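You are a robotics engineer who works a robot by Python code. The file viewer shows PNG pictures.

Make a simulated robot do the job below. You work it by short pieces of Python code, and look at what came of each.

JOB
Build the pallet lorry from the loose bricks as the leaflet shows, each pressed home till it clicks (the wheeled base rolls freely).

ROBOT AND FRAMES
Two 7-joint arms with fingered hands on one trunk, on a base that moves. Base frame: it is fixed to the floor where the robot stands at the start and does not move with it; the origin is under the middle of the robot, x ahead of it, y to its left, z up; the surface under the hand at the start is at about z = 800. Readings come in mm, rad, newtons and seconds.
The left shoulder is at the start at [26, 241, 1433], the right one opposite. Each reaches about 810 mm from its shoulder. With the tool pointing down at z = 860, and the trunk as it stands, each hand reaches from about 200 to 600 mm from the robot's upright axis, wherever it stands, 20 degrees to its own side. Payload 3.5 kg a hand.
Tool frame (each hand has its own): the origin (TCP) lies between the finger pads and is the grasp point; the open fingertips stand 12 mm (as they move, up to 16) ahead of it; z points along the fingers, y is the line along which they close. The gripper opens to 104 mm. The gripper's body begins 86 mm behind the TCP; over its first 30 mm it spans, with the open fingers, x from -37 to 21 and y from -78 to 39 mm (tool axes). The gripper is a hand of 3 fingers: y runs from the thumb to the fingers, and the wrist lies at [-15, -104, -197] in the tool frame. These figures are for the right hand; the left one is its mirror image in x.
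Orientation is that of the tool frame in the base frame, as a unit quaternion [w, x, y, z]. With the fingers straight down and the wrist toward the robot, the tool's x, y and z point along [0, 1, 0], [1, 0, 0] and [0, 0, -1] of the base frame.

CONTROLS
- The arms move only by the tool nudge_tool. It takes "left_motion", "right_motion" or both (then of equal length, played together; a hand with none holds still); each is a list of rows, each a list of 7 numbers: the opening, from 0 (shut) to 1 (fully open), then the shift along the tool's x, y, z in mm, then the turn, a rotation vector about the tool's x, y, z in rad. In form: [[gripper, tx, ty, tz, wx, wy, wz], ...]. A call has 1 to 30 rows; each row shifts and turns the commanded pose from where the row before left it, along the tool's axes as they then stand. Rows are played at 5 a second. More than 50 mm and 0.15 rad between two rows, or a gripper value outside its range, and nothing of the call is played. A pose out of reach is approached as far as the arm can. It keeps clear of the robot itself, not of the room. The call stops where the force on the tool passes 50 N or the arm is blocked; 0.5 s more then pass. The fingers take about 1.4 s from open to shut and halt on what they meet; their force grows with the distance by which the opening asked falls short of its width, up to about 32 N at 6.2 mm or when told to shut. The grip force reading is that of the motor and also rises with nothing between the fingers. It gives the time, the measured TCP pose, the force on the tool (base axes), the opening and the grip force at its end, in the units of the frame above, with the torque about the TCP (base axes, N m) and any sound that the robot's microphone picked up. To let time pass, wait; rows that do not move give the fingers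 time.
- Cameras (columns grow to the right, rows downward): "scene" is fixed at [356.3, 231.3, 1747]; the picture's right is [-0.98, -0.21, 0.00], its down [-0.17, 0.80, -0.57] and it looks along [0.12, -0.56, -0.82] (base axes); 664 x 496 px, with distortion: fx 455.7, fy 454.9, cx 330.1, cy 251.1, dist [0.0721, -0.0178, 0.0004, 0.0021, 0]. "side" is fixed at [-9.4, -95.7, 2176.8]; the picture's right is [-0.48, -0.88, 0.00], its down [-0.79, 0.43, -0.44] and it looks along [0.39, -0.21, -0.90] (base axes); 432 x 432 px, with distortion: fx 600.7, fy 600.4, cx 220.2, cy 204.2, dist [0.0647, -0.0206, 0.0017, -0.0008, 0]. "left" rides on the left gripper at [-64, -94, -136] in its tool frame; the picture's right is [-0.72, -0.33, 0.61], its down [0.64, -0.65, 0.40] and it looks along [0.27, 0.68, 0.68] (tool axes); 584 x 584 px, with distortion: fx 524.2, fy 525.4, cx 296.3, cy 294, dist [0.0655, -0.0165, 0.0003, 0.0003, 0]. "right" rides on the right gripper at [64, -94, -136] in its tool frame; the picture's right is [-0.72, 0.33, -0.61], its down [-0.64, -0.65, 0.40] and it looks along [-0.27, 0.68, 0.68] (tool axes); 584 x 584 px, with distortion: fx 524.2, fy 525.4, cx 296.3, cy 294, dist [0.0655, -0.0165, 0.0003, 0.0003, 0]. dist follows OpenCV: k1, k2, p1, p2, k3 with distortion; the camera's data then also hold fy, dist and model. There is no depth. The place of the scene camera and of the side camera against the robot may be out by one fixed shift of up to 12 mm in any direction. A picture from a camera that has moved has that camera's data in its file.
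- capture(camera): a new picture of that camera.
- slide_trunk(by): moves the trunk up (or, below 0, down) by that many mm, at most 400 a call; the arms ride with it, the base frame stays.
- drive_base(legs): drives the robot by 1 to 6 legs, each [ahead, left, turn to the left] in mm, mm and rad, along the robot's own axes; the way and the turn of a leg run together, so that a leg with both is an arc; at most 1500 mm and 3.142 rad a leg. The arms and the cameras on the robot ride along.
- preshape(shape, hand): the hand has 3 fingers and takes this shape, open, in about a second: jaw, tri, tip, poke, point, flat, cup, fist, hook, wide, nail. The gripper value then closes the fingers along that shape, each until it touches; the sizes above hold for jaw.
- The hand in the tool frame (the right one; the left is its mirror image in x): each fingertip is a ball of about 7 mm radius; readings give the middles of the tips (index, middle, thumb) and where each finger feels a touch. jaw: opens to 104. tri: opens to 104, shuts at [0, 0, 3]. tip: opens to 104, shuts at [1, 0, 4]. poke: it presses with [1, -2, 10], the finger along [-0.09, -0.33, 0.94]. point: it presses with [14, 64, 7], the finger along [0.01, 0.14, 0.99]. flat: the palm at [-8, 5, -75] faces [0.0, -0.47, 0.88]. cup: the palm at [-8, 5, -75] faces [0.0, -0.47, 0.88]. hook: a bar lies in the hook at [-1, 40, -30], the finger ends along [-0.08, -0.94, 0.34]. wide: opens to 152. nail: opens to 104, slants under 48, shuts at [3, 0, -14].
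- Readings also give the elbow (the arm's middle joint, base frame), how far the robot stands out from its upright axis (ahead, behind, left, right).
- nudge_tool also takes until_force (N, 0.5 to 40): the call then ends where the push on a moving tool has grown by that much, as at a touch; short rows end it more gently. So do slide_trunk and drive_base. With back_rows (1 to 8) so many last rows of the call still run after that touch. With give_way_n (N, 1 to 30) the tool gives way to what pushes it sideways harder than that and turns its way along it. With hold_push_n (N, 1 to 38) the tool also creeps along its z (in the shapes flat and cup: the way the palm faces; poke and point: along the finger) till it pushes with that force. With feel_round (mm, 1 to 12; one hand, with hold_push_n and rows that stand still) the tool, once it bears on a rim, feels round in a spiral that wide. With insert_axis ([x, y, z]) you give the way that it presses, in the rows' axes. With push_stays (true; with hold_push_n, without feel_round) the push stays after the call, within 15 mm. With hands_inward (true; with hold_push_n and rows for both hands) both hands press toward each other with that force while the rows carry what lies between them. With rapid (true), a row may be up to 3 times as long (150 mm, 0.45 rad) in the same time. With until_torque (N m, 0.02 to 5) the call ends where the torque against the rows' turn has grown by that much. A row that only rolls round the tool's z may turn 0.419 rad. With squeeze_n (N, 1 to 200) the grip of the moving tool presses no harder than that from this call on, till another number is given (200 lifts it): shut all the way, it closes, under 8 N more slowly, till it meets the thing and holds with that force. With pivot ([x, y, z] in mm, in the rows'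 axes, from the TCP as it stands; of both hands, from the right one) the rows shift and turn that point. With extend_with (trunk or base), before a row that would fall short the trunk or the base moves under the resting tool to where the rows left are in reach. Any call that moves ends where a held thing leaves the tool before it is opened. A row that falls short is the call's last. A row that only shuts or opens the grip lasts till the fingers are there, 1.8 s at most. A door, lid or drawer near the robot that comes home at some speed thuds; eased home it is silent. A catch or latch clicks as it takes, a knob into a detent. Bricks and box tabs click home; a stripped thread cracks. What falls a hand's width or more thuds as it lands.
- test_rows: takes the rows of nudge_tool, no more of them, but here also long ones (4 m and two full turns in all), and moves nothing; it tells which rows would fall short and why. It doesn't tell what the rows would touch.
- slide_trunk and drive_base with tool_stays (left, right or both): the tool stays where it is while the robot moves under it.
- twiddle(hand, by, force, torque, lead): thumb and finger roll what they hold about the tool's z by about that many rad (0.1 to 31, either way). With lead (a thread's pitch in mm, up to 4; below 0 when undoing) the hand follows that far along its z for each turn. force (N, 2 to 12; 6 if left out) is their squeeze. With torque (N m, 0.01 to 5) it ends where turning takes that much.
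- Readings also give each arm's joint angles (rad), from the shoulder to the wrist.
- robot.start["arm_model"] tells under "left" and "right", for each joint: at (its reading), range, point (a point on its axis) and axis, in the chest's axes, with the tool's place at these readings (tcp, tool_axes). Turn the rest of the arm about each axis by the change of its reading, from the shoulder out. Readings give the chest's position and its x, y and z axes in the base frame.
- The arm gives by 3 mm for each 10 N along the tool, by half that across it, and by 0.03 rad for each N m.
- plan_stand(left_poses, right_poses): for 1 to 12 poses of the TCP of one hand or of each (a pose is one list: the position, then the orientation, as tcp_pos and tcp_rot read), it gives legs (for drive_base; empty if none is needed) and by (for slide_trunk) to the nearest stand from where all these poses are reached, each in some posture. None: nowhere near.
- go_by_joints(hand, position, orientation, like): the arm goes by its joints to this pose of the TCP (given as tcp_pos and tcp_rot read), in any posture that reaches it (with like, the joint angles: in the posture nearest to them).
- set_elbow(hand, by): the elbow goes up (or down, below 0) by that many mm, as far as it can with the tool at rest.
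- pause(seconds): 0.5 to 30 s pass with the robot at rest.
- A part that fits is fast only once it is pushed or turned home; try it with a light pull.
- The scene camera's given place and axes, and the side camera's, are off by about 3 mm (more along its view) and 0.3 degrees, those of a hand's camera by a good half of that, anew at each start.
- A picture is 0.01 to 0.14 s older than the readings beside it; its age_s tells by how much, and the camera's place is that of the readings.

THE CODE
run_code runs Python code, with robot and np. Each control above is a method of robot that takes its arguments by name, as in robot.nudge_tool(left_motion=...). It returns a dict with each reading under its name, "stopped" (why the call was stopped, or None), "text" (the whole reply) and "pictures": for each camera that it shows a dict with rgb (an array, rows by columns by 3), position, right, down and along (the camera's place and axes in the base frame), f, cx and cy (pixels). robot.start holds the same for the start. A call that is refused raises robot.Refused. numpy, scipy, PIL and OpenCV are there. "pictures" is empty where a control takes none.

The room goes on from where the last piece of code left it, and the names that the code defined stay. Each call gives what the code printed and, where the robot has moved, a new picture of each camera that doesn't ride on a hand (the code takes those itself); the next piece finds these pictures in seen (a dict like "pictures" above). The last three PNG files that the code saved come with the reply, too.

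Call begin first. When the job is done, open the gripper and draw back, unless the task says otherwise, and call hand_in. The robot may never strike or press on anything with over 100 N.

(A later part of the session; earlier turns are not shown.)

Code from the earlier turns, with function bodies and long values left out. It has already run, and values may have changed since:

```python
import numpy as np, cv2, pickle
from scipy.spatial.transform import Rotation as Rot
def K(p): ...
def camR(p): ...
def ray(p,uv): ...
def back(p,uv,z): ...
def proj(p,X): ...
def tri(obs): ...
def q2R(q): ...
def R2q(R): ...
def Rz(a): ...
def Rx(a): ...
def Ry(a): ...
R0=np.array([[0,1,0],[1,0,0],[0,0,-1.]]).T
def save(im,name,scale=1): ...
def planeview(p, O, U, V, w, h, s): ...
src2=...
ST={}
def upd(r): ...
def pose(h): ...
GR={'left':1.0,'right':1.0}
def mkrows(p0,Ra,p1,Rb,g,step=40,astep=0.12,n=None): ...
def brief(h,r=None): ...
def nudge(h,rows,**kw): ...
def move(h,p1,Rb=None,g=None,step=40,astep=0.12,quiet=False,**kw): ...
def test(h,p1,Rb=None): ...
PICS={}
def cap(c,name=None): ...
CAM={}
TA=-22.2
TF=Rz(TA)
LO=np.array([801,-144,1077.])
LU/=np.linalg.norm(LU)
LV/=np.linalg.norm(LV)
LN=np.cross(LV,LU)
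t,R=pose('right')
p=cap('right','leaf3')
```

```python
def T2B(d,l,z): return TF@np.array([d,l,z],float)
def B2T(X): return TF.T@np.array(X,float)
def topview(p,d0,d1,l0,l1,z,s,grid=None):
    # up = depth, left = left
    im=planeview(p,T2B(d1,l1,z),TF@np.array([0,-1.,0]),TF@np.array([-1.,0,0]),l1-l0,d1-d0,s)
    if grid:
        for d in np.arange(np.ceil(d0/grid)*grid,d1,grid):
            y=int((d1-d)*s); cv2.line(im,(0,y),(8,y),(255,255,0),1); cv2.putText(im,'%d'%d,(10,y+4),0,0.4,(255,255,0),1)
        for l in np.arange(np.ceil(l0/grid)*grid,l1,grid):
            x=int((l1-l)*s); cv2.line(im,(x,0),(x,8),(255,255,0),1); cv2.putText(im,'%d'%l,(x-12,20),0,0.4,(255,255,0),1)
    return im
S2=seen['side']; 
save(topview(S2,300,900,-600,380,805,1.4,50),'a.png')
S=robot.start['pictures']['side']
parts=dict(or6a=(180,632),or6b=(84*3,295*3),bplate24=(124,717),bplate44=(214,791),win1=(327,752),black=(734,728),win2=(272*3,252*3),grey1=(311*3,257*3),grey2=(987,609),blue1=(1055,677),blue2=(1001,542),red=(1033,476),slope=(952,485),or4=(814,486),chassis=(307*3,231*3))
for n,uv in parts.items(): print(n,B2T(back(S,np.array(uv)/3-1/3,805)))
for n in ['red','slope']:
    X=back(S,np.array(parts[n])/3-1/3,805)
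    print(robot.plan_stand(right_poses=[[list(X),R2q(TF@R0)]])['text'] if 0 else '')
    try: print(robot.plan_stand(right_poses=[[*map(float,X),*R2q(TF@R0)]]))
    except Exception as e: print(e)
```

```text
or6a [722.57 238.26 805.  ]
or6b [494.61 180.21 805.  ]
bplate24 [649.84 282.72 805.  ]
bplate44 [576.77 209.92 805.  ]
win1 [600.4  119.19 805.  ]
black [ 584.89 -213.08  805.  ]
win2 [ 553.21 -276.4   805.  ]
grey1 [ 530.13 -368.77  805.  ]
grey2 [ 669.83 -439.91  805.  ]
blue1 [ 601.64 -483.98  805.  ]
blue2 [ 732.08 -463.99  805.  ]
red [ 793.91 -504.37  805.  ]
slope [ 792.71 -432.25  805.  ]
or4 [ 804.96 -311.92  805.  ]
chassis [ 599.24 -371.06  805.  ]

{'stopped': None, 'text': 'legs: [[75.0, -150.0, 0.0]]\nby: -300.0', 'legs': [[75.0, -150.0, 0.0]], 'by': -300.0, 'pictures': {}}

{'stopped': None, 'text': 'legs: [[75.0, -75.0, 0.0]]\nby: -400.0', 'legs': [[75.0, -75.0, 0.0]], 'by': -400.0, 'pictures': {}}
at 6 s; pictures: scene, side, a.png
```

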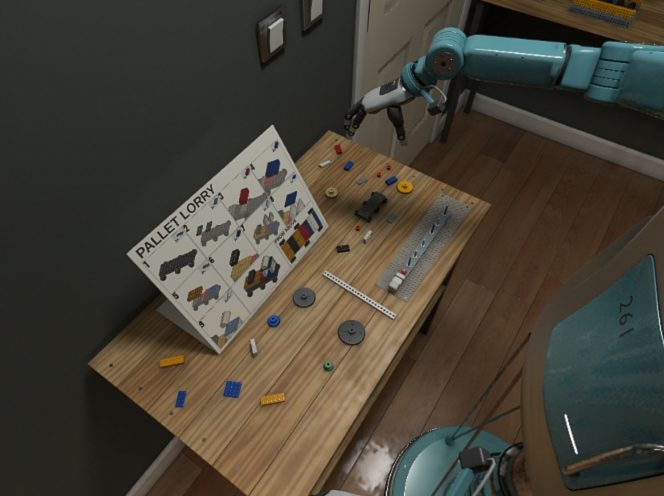

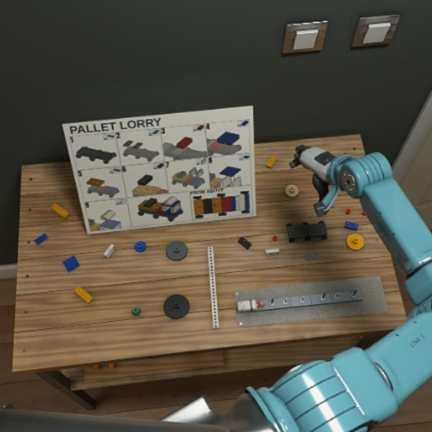

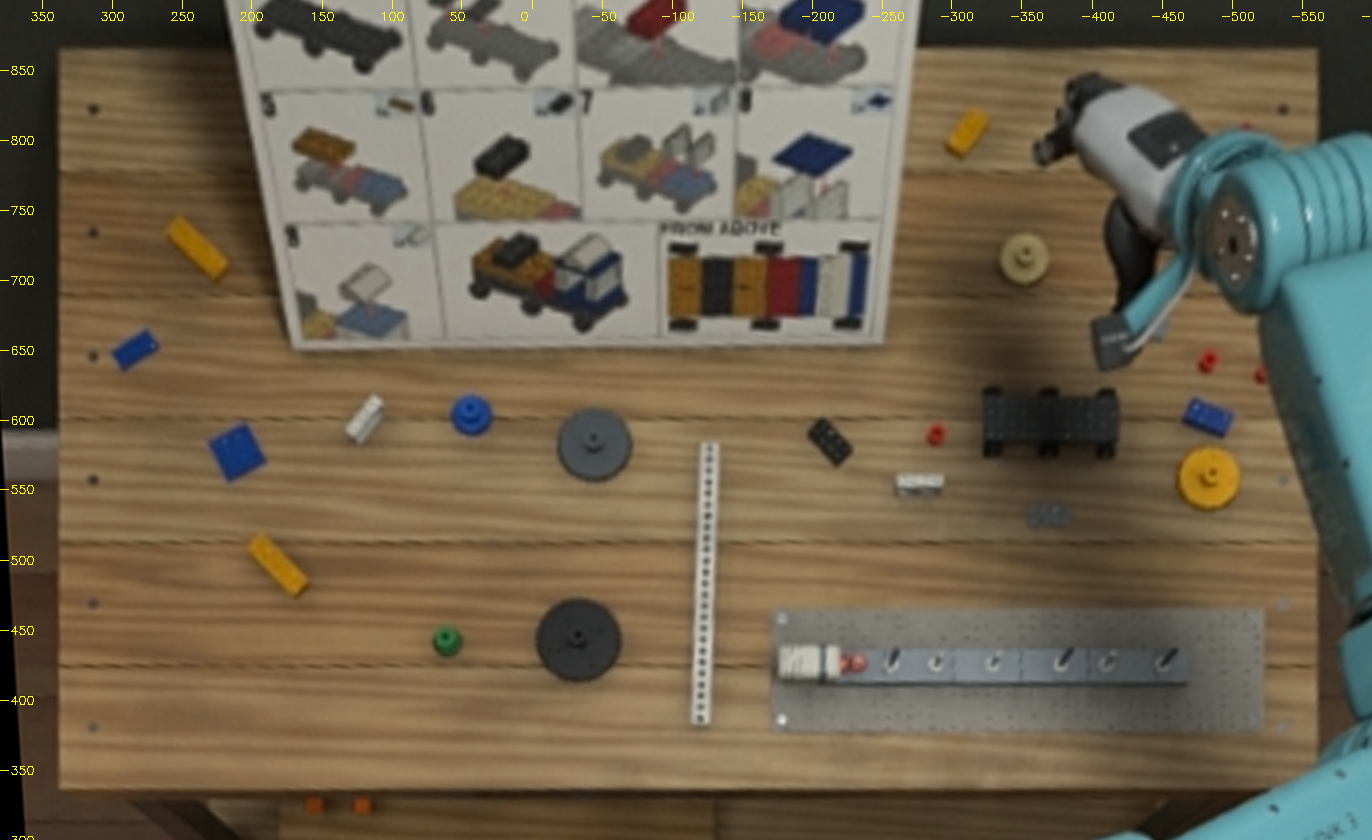

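```python
move('right',[340,-280,1100],R0)
def drive_to(d,l,head=TA,**kw):
    x,y,a=ST['robot x, y, heading']
    X=T2B(d,l,0)[:2]-np.array([x,y])
    v=Rz(np.degrees(a))[:2,:2].T@X
    return v,np.radians(head)-a
r=upd(robot.drive_base(legs=[[0,0,float(np.radians(TA))]])); print(r['text'])
v,a=drive_to(20,-330); print(v,a)
r=upd(robot.drive_base(legs=[[float(v[0]),float(v[1]),0]])); print(r['text'])
```

```text
right t 8.0 pos [ 341.  -279.2 1100.7] F [-0.8, 0.8, -0.7] T [0.03, 0.02, 0.05] w 103.8 gf 0.1 stop None
   err [1.  0.8 0.7] [ 0.32 -0.16 -0.24]
t: 9.6
left_tcp_pos: [387.2, 37.5, 1110.2]
left_tcp_rot: [0.001, 0.828, 0.56, 0.001]
left_ft_force: [-0.3, 0.2, -0.7]
left_wrist_torque: [0.01, 0.0, 0.04]
left_grip_width: 103.7
left_grip_force: 0.0
left_shape: jaw
left_fingertips: [[-5.6, 58.5, 3.1], [11.3, 59.0, 4.6], [0.4, -58.3, 2.0]]
left_joint angles: [0.141, 0.534, -0.538, 2.442, 0.126, -1.723, 0.749]
left_elbow: [221.5, 322.8, 1170.1]
right_tcp_pos: [212.8, -386.0, 1101.3]
right_tcp_rot: [-0.001, 0.83, 0.558, 0.002]
right_ft_force: [0.3, -1.1, -0.1]
right_wrist_torque: [0.01, 0.0, 0.05]
right_grip_width: 103.8
right_grip_force: 0.1
right_shape: jaw
right_fingertips: [[6.0, 58.4, 3.2], [-10.6, 59.0, 4.2], [-0.6, -59.3, 1.6]]
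right_joint angles: [-0.14, 0.817, -0.157, 2.435, 0.407, -1.419, 0.689]
right_elbow: [-149.9, -431.1, 1222.6]
trunk travel left (down, up): [-528.0, 226.0]
robot x, y, heading: [0.2, -0.7, -0.38]
stands out: [421.0, 240.0, 454.0, 533.0]
chest position: [5.2, -1.8, 1434.3]
chest axes: [[0.9277, -0.3729, -0.0162], [0.3729, 0.9279, -0.0001], [0.015, -0.0059, 0.9999]]
[  17.09 -329.56] -0.007463093942741139
t: 12.1
left_tcp_pos: [281.7, -271.5, 1110.6]
left_tcp_rot: [0.001, 0.828, 0.56, 0.001]
left_ft_force: [0.1, -0.8, -0.3]
left_wrist_torque: [-0.01, 0.01, 0.02]
left_grip_width: 103.7
left_grip_force: 0.2
left_shape: jaw
left_fingertips: [[-5.6, 58.5, 3.1], [11.3, 59.0, 4.6], [0.4, -58.3, 2.0]]
left_joint angles: [0.141, 0.534, -0.538, 2.442, 0.126, -1.723, 0.749]
left_elbow: [116.8, 11.6, 1171.0]
right_tcp_pos: [107.0, -693.6, 1101.1]
right_tcp_rot: [-0.002, 0.83, 0.558, 0.003]
right_ft_force: [0.4, -0.3, 0.6]
right_wrist_torque: [0.02, -0.03, -0.04]
right_grip_width: 103.8
right_grip_force: 0.0
right_shape: jaw
right_fingertips: [[6.0, 58.4, 3.2], [-10.6, 59.0, 4.2], [-0.6, -59.3, 1.6]]
right_joint angles: [-0.138, 0.817, -0.157, 2.435, 0.407, -1.419, 0.689]
right_elbow: [-259.1, -740.6, 1223.2]
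trunk travel left (down, up): [-528.0, 226.0]
robot x, y, heading: [-106.5, -307.6, -0.38]
stands out: [421.0, 240.0, 453.0, 534.0]
chest position: [-99.7, -311.7, 1433.2]
chest axes: [[0.9279, -0.3726, -0.016], [0.3727, 0.928, 0.0008], [0.0145, -0.0067, 0.9999]]
at 12 s; pictures: scene, side
```

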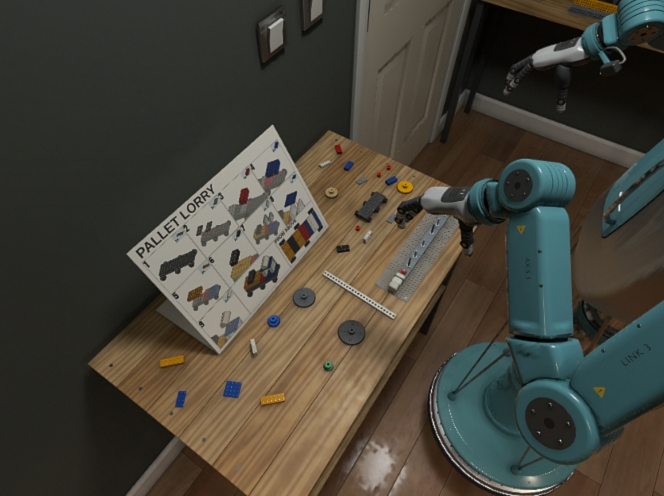

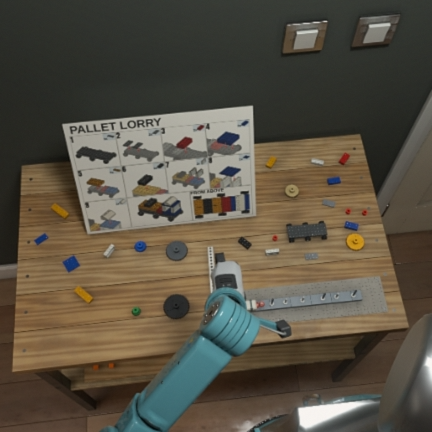

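```python
def Rt(yaw=0,pitch=0,roll=0): return TF@Rz(yaw)@Ry(pitch)@Rx(roll)@R0
def tp(h):
    p,R=pose(h); return B2T(p)
def mv(h,P,R=None,**kw): return move(h,T2B(*P),R,**kw)
r=upd(robot.drive_base(legs=[[45,0,0]])); print(ST['robot x, y, heading'],B2T([*ST['robot x, y, heading'][:2],0]))
r=upd(robot.slide_trunk(by=-100)); print(r['text'])
print(tp('left'),tp('right'))
mv('left',[480,-120,1010],Rt(-20))
mv('right',[560,-400,960],Rt(10))
ims=[]
for sh in ['tip','nail']:
    r=upd(robot.preshape(shape=sh,hand='right')); print(sh,ST['right_fingertips'],ST['right_grip_width'],tp('right'))
    for g in [0.45,0.3,0.15,0]:
        nudge('right',[[g,0,0,0,0,0,0]]); print(g,ST['right_fingertips'],ST['right_grip_width'],tp('right'))
        if g in (0.3,0.15): 
            ims.append(np.hstack([cap('right')['rgb'],cap('left')['rgb']]))
save(np.vstack(ims[:2]),'a.png');save(np.vstack(ims[2:]),'b.png')
```

```text
[-66.1, -323.0, -0.384] [  60.84 -324.03    0.  ]
t: 15.2
left_tcp_pos: [322.1, -287.4, 1009.7]
left_tcp_rot: [0.001, 0.828, 0.56, 0.001]
left_ft_force: [0.3, 0.1, -0.3]
left_wrist_torque: [-0.02, 0.01, 0.03]
left_grip_width: 103.7
left_grip_force: 0.0
left_shape: jaw
left_fingertips: [[-5.6, 58.5, 3.1], [11.3, 59.0, 4.6], [0.4, -58.3, 2.0]]
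left_joint angles: [0.052, 0.386, -0.422, 2.484, 0.031, -1.749, 0.569]
left_elbow: [125.4, -30.1, 1049.0]
right_tcp_pos: [148.6, -709.8, 1002.9]
right_tcp_rot: [-0.001, 0.83, 0.558, 0.003]
right_ft_force: [-0.6, 0.2, 0.3]
right_wrist_torque: [0.01, -0.01, 0.02]
right_grip_width: 103.8
right_grip_force: 0.1
right_shape: jaw
right_fingertips: [[6.0, 58.4, 3.2], [-10.6, 59.0, 4.2], [-0.6, -59.3, 1.6]]
right_joint angles: [-0.168, 0.757, -0.093, 2.473, 0.389, -1.445, 0.634]
right_elbow: [-214.6, -742.5, 1107.0]
trunk travel left (down, up): [-428.0, 326.0]
robot x, y, heading: [-66.0, -323.0, -0.384]
stands out: [421.0, 240.0, 412.0, 521.0]
chest position: [-47.6, -331.2, 1333.7]
chest axes: [[0.9269, -0.3722, -0.048], [0.3726, 0.928, -0.0001], [0.0446, -0.0178, 0.9988]]
[ 406.81 -144.39 1009.7 ] [ 405.78 -601.04 1002.9 ]
left t 16.2 pos [ 400.8 -292.9 1010.9] F [-0.1, -0.4, -0.5] T [0.01, 0.01, -0.02] w 103.7 gf 0.2 stop None
   err [ 1.72 -0.43  0.9 ] [-0.05  0.1   0.1 ]
right t 18.1 pos [ 368.2 -582.1  958.1] F [0.6, -1.1, 0.1] T [0.02, 0.02, 0.0] w 103.8 gf 0.1 stop None
   err [ 0.85 -0.16 -1.9 ] [-0.18 -0.14  0.02]
tip [[0.9, 57.8, 3.6], [-9.8, -2.6, -45.2], [-0.6, -59.3, 1.6]] 102.9 [ 561.04 -400.29  958.2 ]
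0.45 [[-0.5, 29.8, 4.0], [-9.2, -4.9, -47.3], [-0.4, -31.0, 2.5]] 46.3 [ 561.  -400.2  958.1]
0.3 [[-0.1, 18.4, 3.4], [-9.5, -3.7, -48.1], [-0.1, -19.9, 1.3]] 30.0 [ 561.  -400.2  958.1]
0.15 [[1.1, 13.9, 3.1], [-9.4, -4.7, -46.3], [0.1, -15.3, 3.2]] 15.6 [ 561.04 -400.29  958.1 ]
0 [[2.1, 2.6, 4.4], [-9.0, -3.3, -51.2], [-4.1, -2.4, 1.8]] 0.0 [ 561.04 -400.29  958.1 ]
nail [[-0.5, 51.2, 5.0], [-8.8, -2.6, -48.8], [-1.1, -51.8, 3.7]] 95.8 [ 561.04 -400.29  958.1 ]
0.45 [[1.4, 29.9, -13.7], [-9.4, -3.6, -47.4], [1.2, -31.0, -13.1]] 45.8 [ 561.04 -400.29  958.1 ]
0.3 [[2.5, 23.4, -13.4], [-9.4, -3.6, -47.4], [1.9, -23.8, -14.8]] 31.6 [ 561.04 -400.29  958.1 ]
0.15 [[2.9, 12.9, -15.9], [-8.6, -4.0, -48.0], [2.7, -14.1, -16.3]] 15.2 [ 561.04 -400.29  958.1 ]
0 [[5.3, 3.9, -14.2], [-8.6, -4.0, -48.0], [3.0, -6.7, -14.9]] 0.4 [ 561.  -400.2  958.1]
at 31 s; pictures: scene, side, a.png, b.png
```

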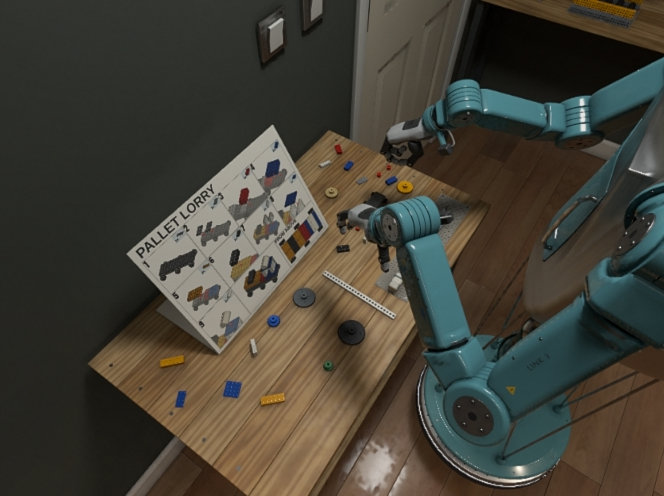

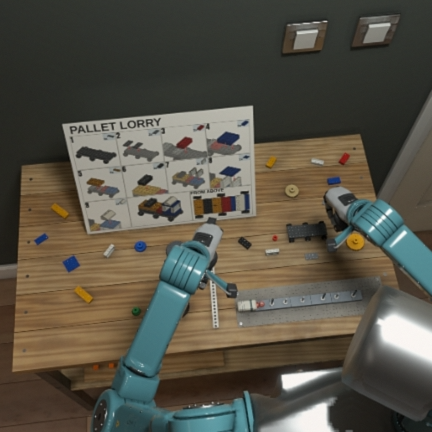

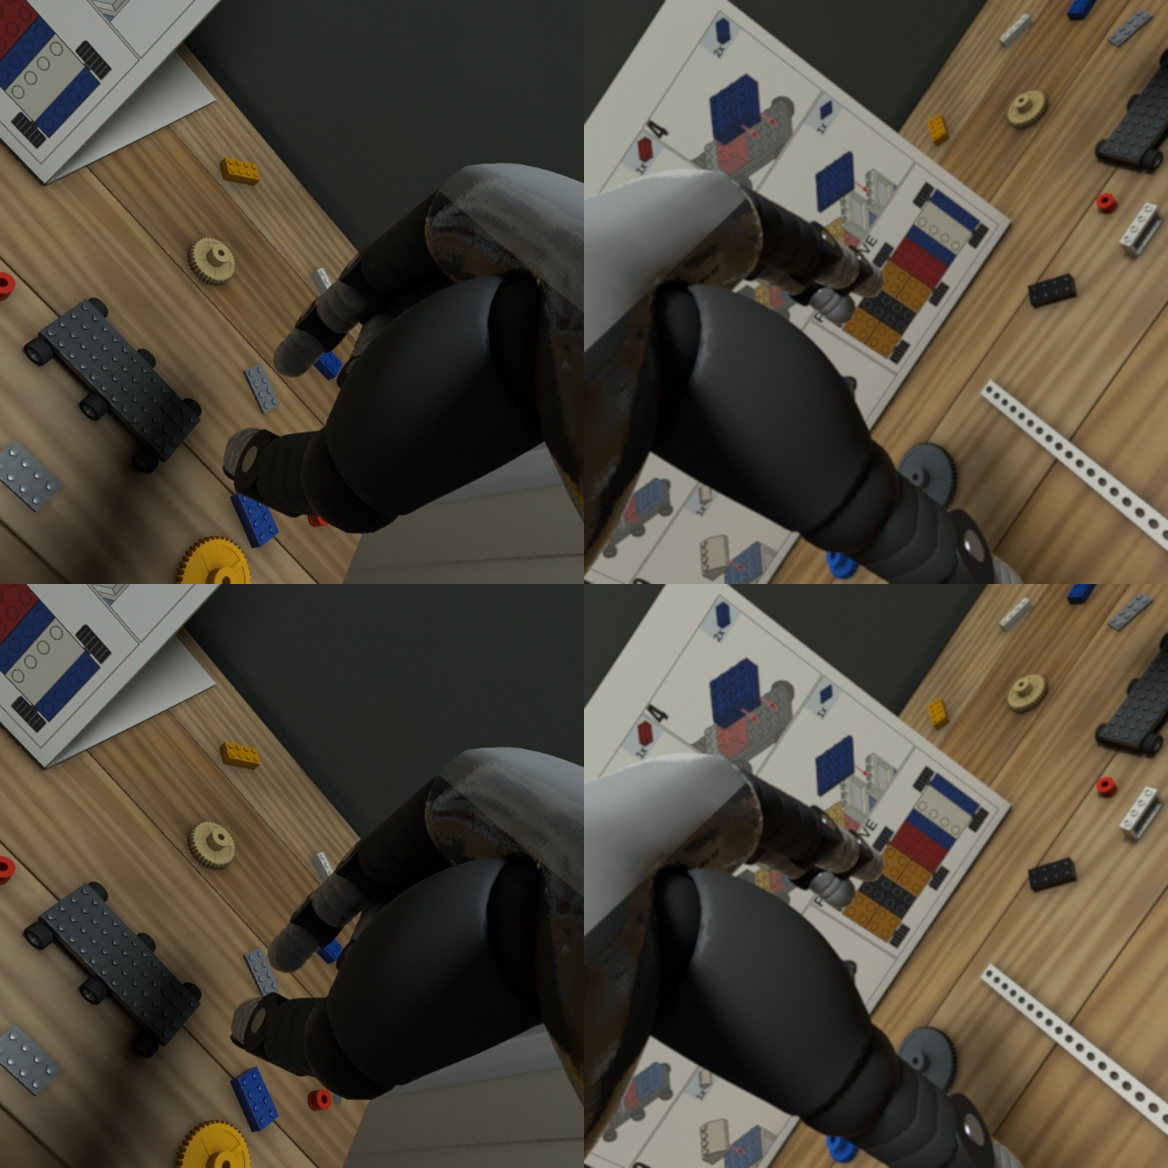

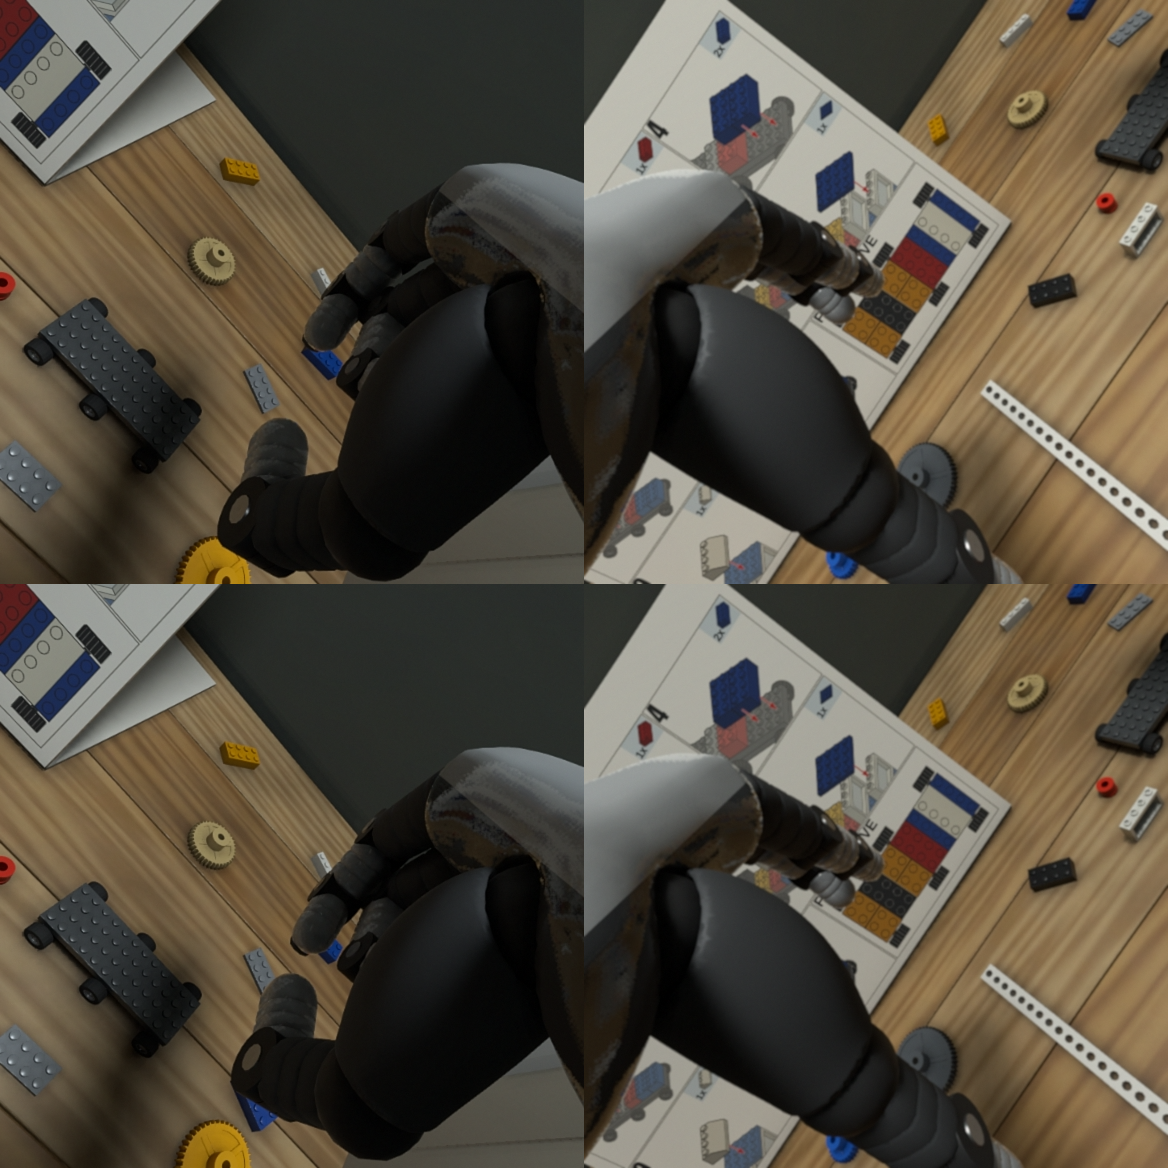

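```python
nudge('right',[[1,0,0,0,0,0,0]])
mv('left',[440,-60,1030],Rt(-10))
views=[((600,-410,860),0),((570,-420,900),-30),((610,-420,870),35),((620,-400,870),70),((560,-390,865),0)]
ims=[]
for i,(P,y) in enumerate(views):
    t=test('right',T2B(*P),Rt(y))
    if 'every row' not in t: print(t); continue
    mv('right',P,Rt(y)); robot.pause(seconds=0.5); upd(robot.pause(seconds=0.5))
    p=cap('right','cal%d'%i); ims.append(p['rgb']); t,R=pose('right'); print(R.T@(p['position']-t), Rot.from_matrix(R.T@camR(p)@CAM['right'][1].T).as_rotvec()*1000)
save(ims[0],'a.png',2); save(np.vstack([np.hstack(ims[1:3]),np.hstack(ims[3:5])]),'b.png')
```

```text
left t 37.0 pos [ 386.9 -222.4 1029.1] F [0.4, 0.2, 0.1] T [-0.03, 0.0, 0.02] w 103.7 gf 0.0 stop None
   err [ 2.19 -0.6  -0.9 ] [ 0.1   0.06 -0.41]
right t 38.3 pos [ 398.9 -605.9  859.4] F [-0.1, 0.3, 1.2] T [-0.02, 0.0, 0.01] w 97.6 gf 0.0 stop None
   err [-1.71  0.41 -0.6 ] [-0.32  0.06 -0.23]
[  63.07  -96.3  -136.96] [ 0.64 -1.74 -4.65]
right t 41.1 pos [ 369.3 -604.6  901.2] F [-1.5, -0.4, -0.7] T [-0.01, -0.03, 0.02] w 97.6 gf 0.1 stop None
   err [ 0.25 -0.37  1.2 ] [0.36 0.   0.27]
[  63.3   -94.44 -137.09] [ 1.9  -1.08 -1.71]
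right t 45.0 pos [ 405.5 -618.6  869.3] F [-0.1, 0.5, 0.4] T [-0.01, -0.01, 0.01] w 97.6 gf 0.1 stop None
   err [-0.59  0.75 -0.7 ] [-0.23 -0.11 -0.05]
[  63.19  -94.64 -138.17] [ 4.52 -0.16 -0.42]
right t 48.1 pos [ 423.1 -605.7  870.2] F [-0.4, 0.2, 0.2] T [-0.03, 0.04, 0.0] w 97.6 gf 0.1 stop None
   err [ 0.2  -1.09  0.2 ] [ 0.07 -0.15  0.11]
[  63.13  -95.02 -137.49] [ 1.76 -0.39  0.78]
right t 52.4 pos [ 371.1 -573.   866.5] F [-0.8, 0.4, -0.5] T [-0.03, 0.01, 0.0] w 97.6 gf 0.1 stop None
   err [-0.03 -0.32  1.5 ] [ 0.    0.   -0.23]
[  63.98  -96.62 -137.3 ] [ 0.78 -3.35  0.68]
at 54 s; pictures: scene, side, a.png, b.png
```

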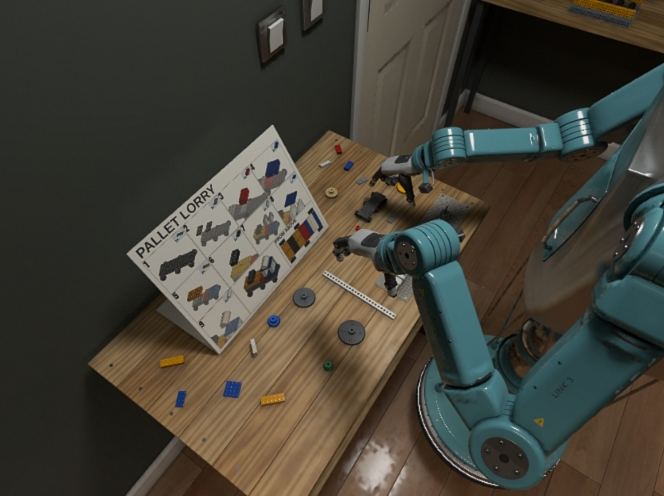

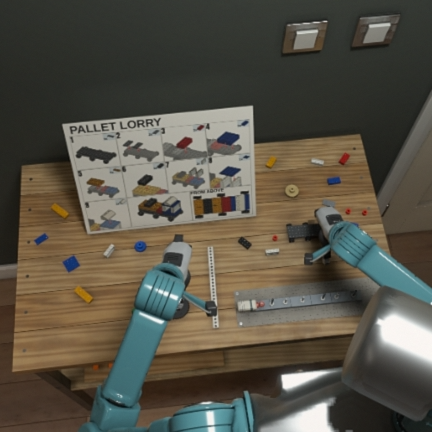

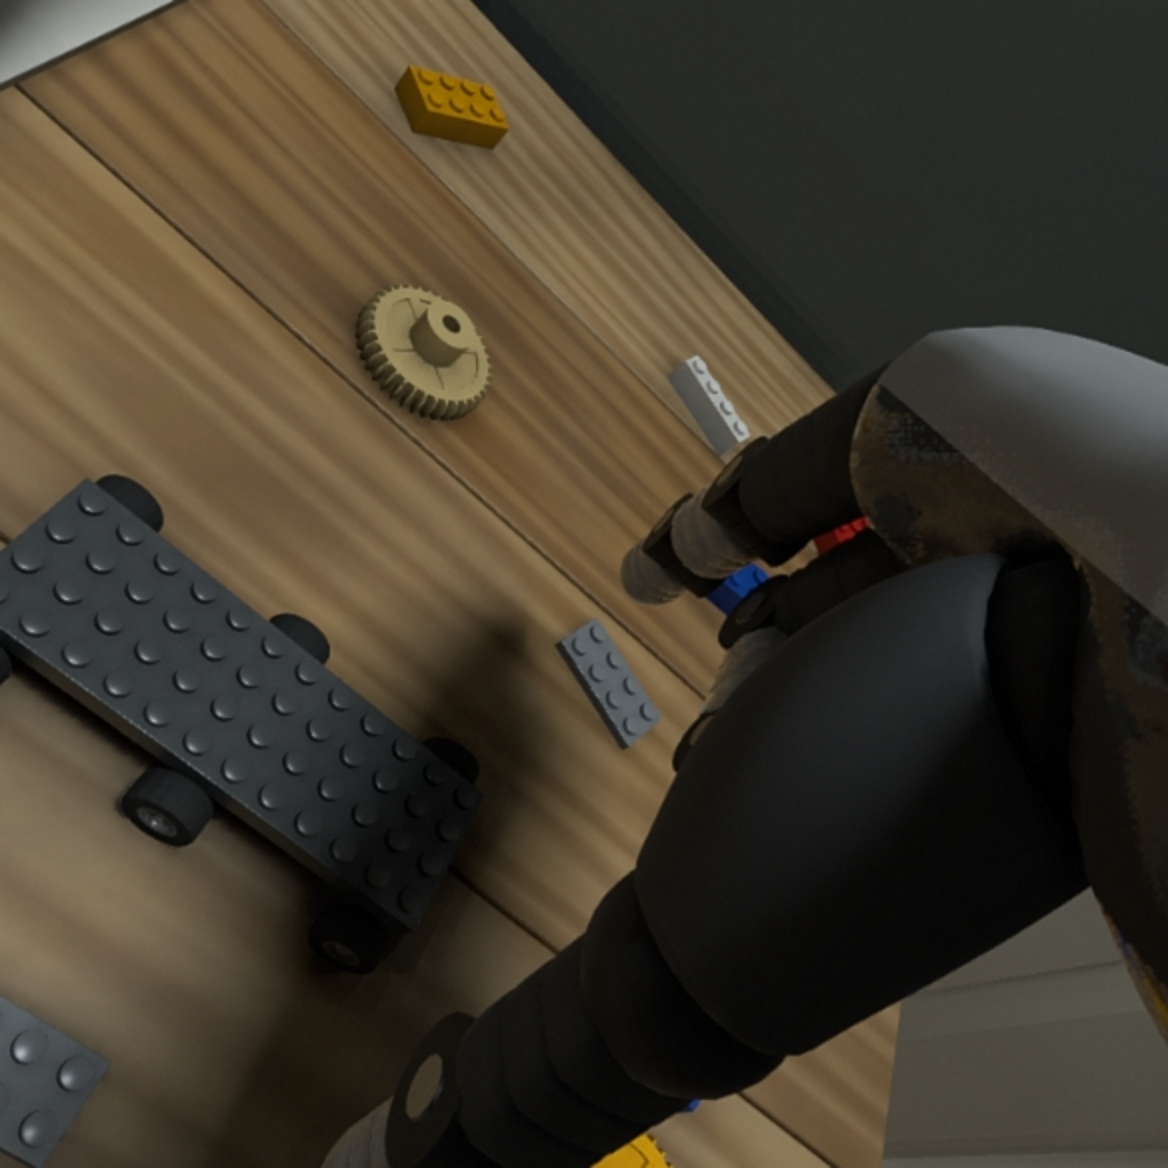

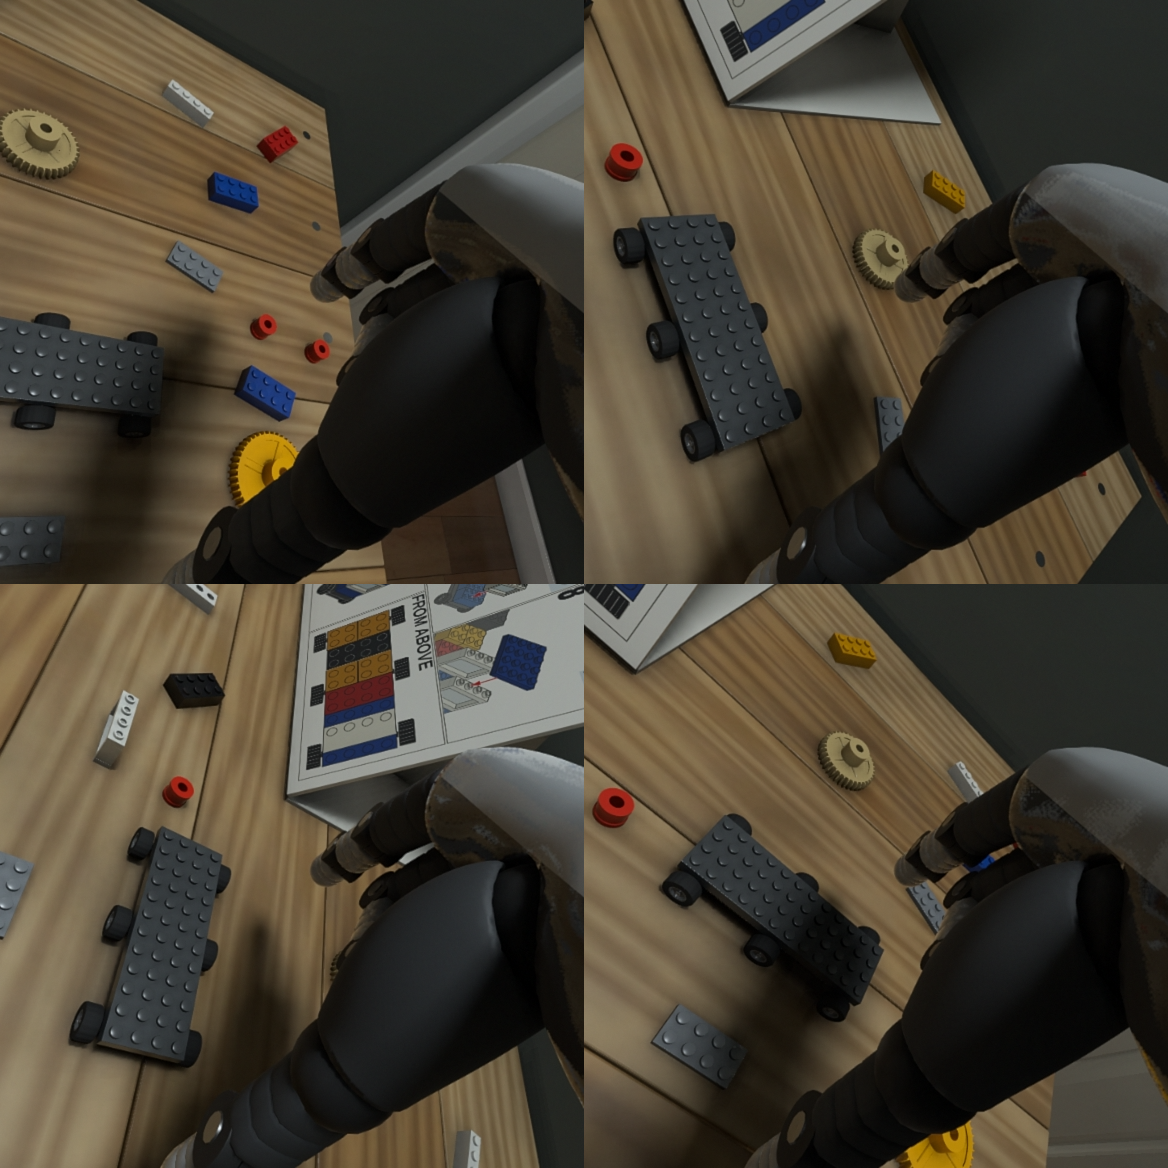

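```python
src3 = r'''
from scipy.optimize import least_squares, minimize
from scipy.ndimage import map_coordinates, gaussian_filter
PITCH=8.0; SH=1.7; SR=2.4
class Part:
    # origin: middle of the top face; x along nx studs, y along ny studs
    def __init__(s,nx,ny,h,studs=None,bottom=True,gap=0.1,extra=None,top=None):
        s.nx,s.ny,s.h=nx,ny,h
        a,b=nx*PITCH/2-gap,ny*PITCH/2-gap; s.a,s.b=a,b
        P=[];T=[];N1=[];N2=[];Kd=[];s.lines=[]
        def seg(p,q,n1,n2,kind):
            p=np.array(p,float);q=np.array(q,float);L=np.linalg.norm(q-p);n=max(2,int(L/1.0))
            for t in (np.arange(n)+.5)/n:
                if min(t,1-t)*L<0.5: continue
                P.append(p+(q-p)*t);T.append((q-p)/L);N1.append(n1);N2.append(n2);Kd.append(kind)
        if extra is None:
            cs=[(a,b),(-a,b),(-a,-b),(a,-b)]; ns=[(0,1,0),(-1,0,0),(0,-1,0),(1,0,0)]
            for i in range(4):
                p,q=cs[i],cs[(i+1)%4]
                seg((*p,0),(*q,0),(0,0,1),ns[i],0)
                if bottom:
                    seg((*p,-h),(*q,-h),(0,0,-1),ns[i],1)
                    seg((*p,0),(*p,-h),ns[i],ns[i-1],2)
        else:
            for e in extra: seg(*e)
        if studs is None: studs=[(i,j) for i in range(nx) for j in range(ny)]
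        s.sc=np.array([((i-(nx-1)/2)*PITCH,(j-(ny-1)/2)*PITCH) for i,j in studs]).reshape(-1,2)
        for c in s.sc:
            for t in np.arange(14)/14*2*np.pi:
                n=(np.cos(t),np.sin(t),0);tt=(-np.sin(t),np.cos(t),0)
                P.append((c[0]+SR*n[0],c[1]+SR*n[1],SH));T.append(tt);N1.append((0,0,1));N2.append(n);Kd.append(3)
                P.append((c[0]+SR*n[0],c[1]+SR*n[1],0));T.append(tt);N1.append(n);N2.append(n);Kd.append(4)
        s.P=np.array(P,float);s.T=np.array(T,float);s.N1=np.array(N1,float);s.N2=np.array(N2,float);s.K=np.array(Kd)
    def vis(s,c):
        v=c-s.P; ok=((v*s.N1).sum(1)>0)|((v*s.N2).sum(1)>0)
        if len(s.sc):
            m=(s.K==0)&(v[:,2]>0)
            for f in (0.3,0.65,1.0):
                q=s.P[:,:2]+v[:,:2]*(f*SH/np.maximum(v[:,2],1e-3))[:,None]
                dd=np.linalg.norm(q[:,None]-s.sc[None],axis=2).min(1)
                ok&=~(m&(dd<SR+0.35))
        return ok
def fproj(p,X,cp=None):
    c=(X-(p['position'] if cp is None else cp[0]))@(p['_R'] if cp is None else cp[1])
    x=c[:,0]/c[:,2];y=c[:,1]/c[:,2];k1,k2,p1,p2,k3=p['dist'];r2=x*x+y*y
    g=1+k1*r2+k2*r2*r2
    return np.c_[(x*g+2*p1*x*y+p2*(r2+2*x*x))*p['f']+p['cx'],(y*g+p1*(r2+2*y*y)+2*p2*x*y)*p['fy']+p['cy']]
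def prep(p):
    if '_g' not in p:
        p['_R']=camR(p); p['position']=np.array(p['position'],float)
        im=p['rgb'].astype(np.float32)
        p['_g']=[gaussian_filter(im[...,k],0.6) for k in range(3)]
    return p
def boxhit(c,X,box):
    # does the sight line from X to c pass through box=(pos,R,half,centre offset)
    pos,R,lo,hi=box
    o=(X-pos)@R; d=(c-X)@R
    with np.errstate(divide='ignore',invalid='ignore'):
        t1=(np.array(lo)-o)/d;t2=(np.array(hi)-o)/d
    tn=np.minimum(t1,t2).max(1);tf=np.maximum(t1,t2).min(1)
    return (tf>np.maximum(tn,0.002))
def caphit(c,X,a,b,r):
    ok=np.zeros(len(X),bool); d=c-X; L=np.linalg.norm(d,axis=1); d=d/L[:,None]
    for t in np.linspace(0,1,max(2,int(np.linalg.norm(b-a)/3))):
        m=a+(b-a)*t; s_=np.clip(((m-X)*d).sum(1),0,None)
        ok|=np.linalg.norm(X+d*s_[:,None]-m,axis=1)<r
    return ok
def visible(p,part,pos,R,occ=()):
    ok=part.vis((p['position']-pos)@R); X=part.P@R.T+pos
    for o in list(occ)+list(p.get('occ',[])):
        ok&=~(boxhit(p['position'],X,o) if len(o)==4 else caphit(p['position'],X,*o))
    uv=fproj(p,X); H,W=p['rgb'].shape[:2]
    ok&=(uv[:,0]>4)&(uv[:,0]<W-5)&(uv[:,1]>4)&(uv[:,1]<H-5)
    if 'mask' in p:
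        ii=np.clip(np.round(uv).astype(int),0,W-1); ok&=~p['mask'][ii[:,1],ii[:,0]]
    return ok
def match(p,part,pos,R,rng,kinds,occ=()):
    prep(p); ok=visible(p,part,pos,R,occ)&np.isin(part.K,kinds)
    P=part.P[ok];X=P@R.T+pos
    if len(P)==0: return P,np.zeros((0,2)),np.zeros((0,2)),np.zeros(0)
    uv=fproj(p,X);t=fproj(p,X+0.1*part.T[ok]@R.T)-uv;t/=np.linalg.norm(t,axis=1)[:,None];n=np.c_[-t[:,1],t[:,0]]
    ss=np.arange(-rng-.5,rng+.51,0.25)
    prof=0
    for o in(-0.8,0,0.8):
        q=uv[:,None]+n[:,None]*ss[None,:,None]+o*t[:,None]
        prof=prof+np.stack([map_coordinates(g,[q[...,1],q[...,0]],order=1,mode='nearest') for g in p['_g']],-1)/3
    g=np.linalg.norm(prof[:,4:]-prof[:,:-4],axis=2); s2=ss[2:-2]
    pk=np.zeros_like(g,bool);pk[:,1:-1]=(g[:,1:-1]>=g[:,:-2])&(g[:,1:-1]>=g[:,2:])
    sc=np.sqrt(g)*pk*np.exp(-.5*(s2/(0.8*rng))**2)
    i=np.clip(sc.argmax(1),1,len(s2)-2);ar=np.arange(len(i))
    a,b,c=g[ar,i-1],g[ar,i],g[ar,i+1]
    off=s2[i]+0.25*np.clip(0.5*(a-c)/np.minimum(a-2*b+c,-1e-6),-1,1)
    w=np.clip((b-2.0)/10,0,1)*(sc.max(1)>0)
    m=w>0
    return P[m],(uv+n*off[:,None])[m],n[m],np.sqrt(w[m])
def fit(ps,part,pos,R,dof='xyzabc',rngs=(5,4,3,2,1.5,1.5,1.25),occ=(),prior=None,kinds=None,verbose=True):
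    if isinstance(ps,dict): ps=[ps]
    pos=np.array(pos,float);R=np.array(R);idx=['xyzabc'.index(k) for k in dof]; pos0,R00=pos.copy(),R.copy()
    for rng in rngs:
        kk=kinds if kinds is not None else ([0,1,2] if rng>2 else [0,1,2,3,4])
        M=[match(p,part,pos,R,rng,kk,occ) for p in ps]
        def ap(v):
            f=np.zeros(6);f[idx]=v;return pos+f[:3],Rot.from_rotvec(f[3:]/50).as_matrix()@R
        def res(v):
            q,Q=ap(v)
            r=[((fproj(p,P@Q.T+q)-uv)*n).sum(1)*w for p,(P,uv,n,w) in zip(ps,M) if len(P)]
            if prior is not None:
                r.append(0.3*np.r_[q-pos0,np.degrees(Rot.from_matrix(Q@R00.T).as_rotvec())]/np.array(prior))
            return np.concatenate(r)
        so=least_squares(res,np.zeros(len(idx)),loss='cauchy',f_scale=max(0.3,rng/5),diff_step=None,x_scale=1.0)
        pos,R=ap(so.x)
    r=so.fun
    try: sd=np.sqrt(np.diag(np.linalg.inv(so.jac.T@so.jac)))*0.4
    except: sd=np.zeros(len(idx))
    if verbose: print('  fit n',[len(m[0]) for m in M],'med',round(float(np.median(np.abs(r))),2),'in',round(float((np.abs(r)<.5).mean()),2),'sd',sd)
    return pos,R
def score(ps,part,pos,R,occ=(),kinds=(0,1,2,3,4)):
    tot=0
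    for p in ps:
        prep(p); ok=visible(p,part,pos,R,occ)&np.isin(part.K,kinds);X=part.P[ok]@R.T+pos
        if len(X)==0: continue
        uv=fproj(p,X);t=fproj(p,X+0.1*part.T[ok]@R.T)-uv;t/=np.linalg.norm(t,axis=1)[:,None];n=np.c_[-t[:,1],t[:,0]]
        a=uv+n*.7;b=uv-n*.7
        g=np.linalg.norm([map_coordinates(G,[a[:,1],a[:,0]],order=1)-map_coordinates(G,[b[:,1],b[:,0]],order=1) for G in p['_g']],axis=0)
        tot+=np.sqrt(np.minimum(g,40)).mean()
    return tot/len(ps)
def overlay(p,items,scale=5,half=None,centre=None,occ=(),gain=None,both=True):
    prep(p); U=[]
    for part,pos,R in items:
        ok=visible(p,part,pos,R,occ);U.append(fproj(p,part.P[ok]@R.T+pos))
    A=np.vstack(U)
    if len(A)==0: A=np.array([[292,292.]])
    if centre is None: centre=(A.min(0)+A.max(0))/2
    if half is None: half=int((A.max(0)-A.min(0)).max()/2+14)
    if scale is None: scale=max(1,int(320/half))
    x0,y0=int(centre[0]-half),int(centre[1]-half)
    Mx=np.array([[1/scale,0,x0+.5/scale-.5],[0,1/scale,y0+.5/scale-.5]])
    im=cv2.warpAffine(p['rgb'],Mx,(2*half*scale,2*half*scale),flags=cv2.INTER_CUBIC|cv2.WARP_INVERSE_MAP)
    im=(255*np.clip(im/(gain or max(60,np.percentile(im,99.5))),0,1)**0.75).astype(np.uint8); raw=im.copy()
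    for u,col in zip(U,[(0,255,0),(255,0,255),(0,255,255),(255,255,0)]*5):
        for q in u:
            cv2.circle(im,(int(round(((q[0]-x0+.5)*scale-.5)*4)),int(round(((q[1]-y0+.5)*scale-.5)*4))),4,col,-1,cv2.LINE_AA,2)
    return np.hstack([raw,im]) if both else im
def vcat(ims):
    w=max(i.shape[1] for i in ims); return np.vstack([np.pad(i,((0,0),(0,w-i.shape[1]),(0,0))) for i in ims])
def hcat(ims):
    w=max(i.shape[0] for i in ims); return np.hstack([np.pad(i,((0,w-i.shape[0]),(0,0),(0,0))) for i in ims])
def ypr(R): return Rot.from_matrix(TF.T@R).as_euler('ZYX',degrees=True)
def show(n,pos,R): print(n,'T',B2T(pos),'ypr',ypr(R))
'''
open('lib3.py','w').write(src3); exec(src3)
cn={'cal2':[(639-584,218),(715-584,214),(796-584,419),(724-584,449)],'cal3':[(164,827-584),(222,855-584),(183,1060-584),(101,1041-584)],'cal4':[(681-584,862-584),(725-584,815-584),(883-584,950-584),(858-584,1003-584)]}
Xs=[]
for k in range(4):
    X,e=tri([(PICS[n],cn[n][k]) for n in cn]); print(B2T(X),e); Xs.append(X)
Xs=np.array(Xs); print(np.linalg.norm(Xs-np.roll(Xs,1,0),axis=1))
CH=Part(12,4,3.2,bottom=False)
ch0=Xs.mean(0); 
ims=[]
for i in range(5):
    p=PICS['cal%d'%i]
    q,Q=fit(p,CH,ch0,TF@Rz(-90),dof='xyc',rngs=(6,5,4,3))
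    q,Q=fit(p,CH,q,Q,rngs=(4,3,2,1.5,1.5,1.25,1.25)); show(i,q,Q)
    if i in(2,4): ims.append(overlay(p,[(CH,q,Q)],scale=3))
save(vcat(ims),'a.png')
```

```text
[ 586.95 -321.41  816.3 ] [array([3.6, 2.8]), array([-4.8, -1.7]), array([-0. , -4.3])]
[ 618.62 -321.99  817.02] [array([1.2, 2.4]), array([-2.1, -1.1]), array([ 0.1, -2.8])]
[ 617.19 -418.49  817.75] [array([0.3, 3.1]), array([-2.3, -1.3]), array([ 0.2, -3.2])]
[ 585.78 -417.99  816.04] [array([1.5, 3. ]), array([-3.1, -1.6]), array([-0.3, -3.1])]
[96.59 31.69 96.52 31.46]
  fit n [222] med 0.52 in 0.48 sd [0.05 0.07 0.06]
  fit n [956] med 0.18 in 0.87 sd [0.06 0.05 0.13 0.12 0.1  0.07]
0 T [ 599.91 -368.24  818.46] ypr [-90.37   0.11   0.42]
  fit n [160] med 0.34 in 0.74 sd [0.04 0.05 0.08]
  fit n [715] med 0.21 in 0.84 sd [0.09 0.14 0.36 0.23 0.17 0.09]
1 T [ 601.03 -368.82  819.58] ypr [-90.37   0.27  -0.17]
  fit n [244] med 0.52 in 0.5 sd [0.03 0.04 0.04]
  fit n [1027] med 0.17 in 0.83 sd [0.08 0.02 0.13 0.08 0.1  0.05]
2 T [ 600.26 -369.49  819.64] ypr [-90.68  -0.09   0.11]
  fit n [244] med 0.38 in 0.65 sd [0.02 0.03 0.04]
  fit n [1027] med 0.18 in 0.88 sd [0.08 0.05 0.16 0.07 0.11 0.04]
3 T [ 602.45 -371.01  818.96] ypr [-90.63   0.16   0.06]
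  fit n [219] med 0.35 in 0.65 sd [0.03 0.03 0.05]
  fit n [1038] med 0.17 in 0.9 sd [0.07 0.05 0.11 0.09 0.09 0.06]
4 T [ 599.03 -370.11  819.93] ypr [-90.53   0.     0.28]
at 54 s; pictures: a.png
```

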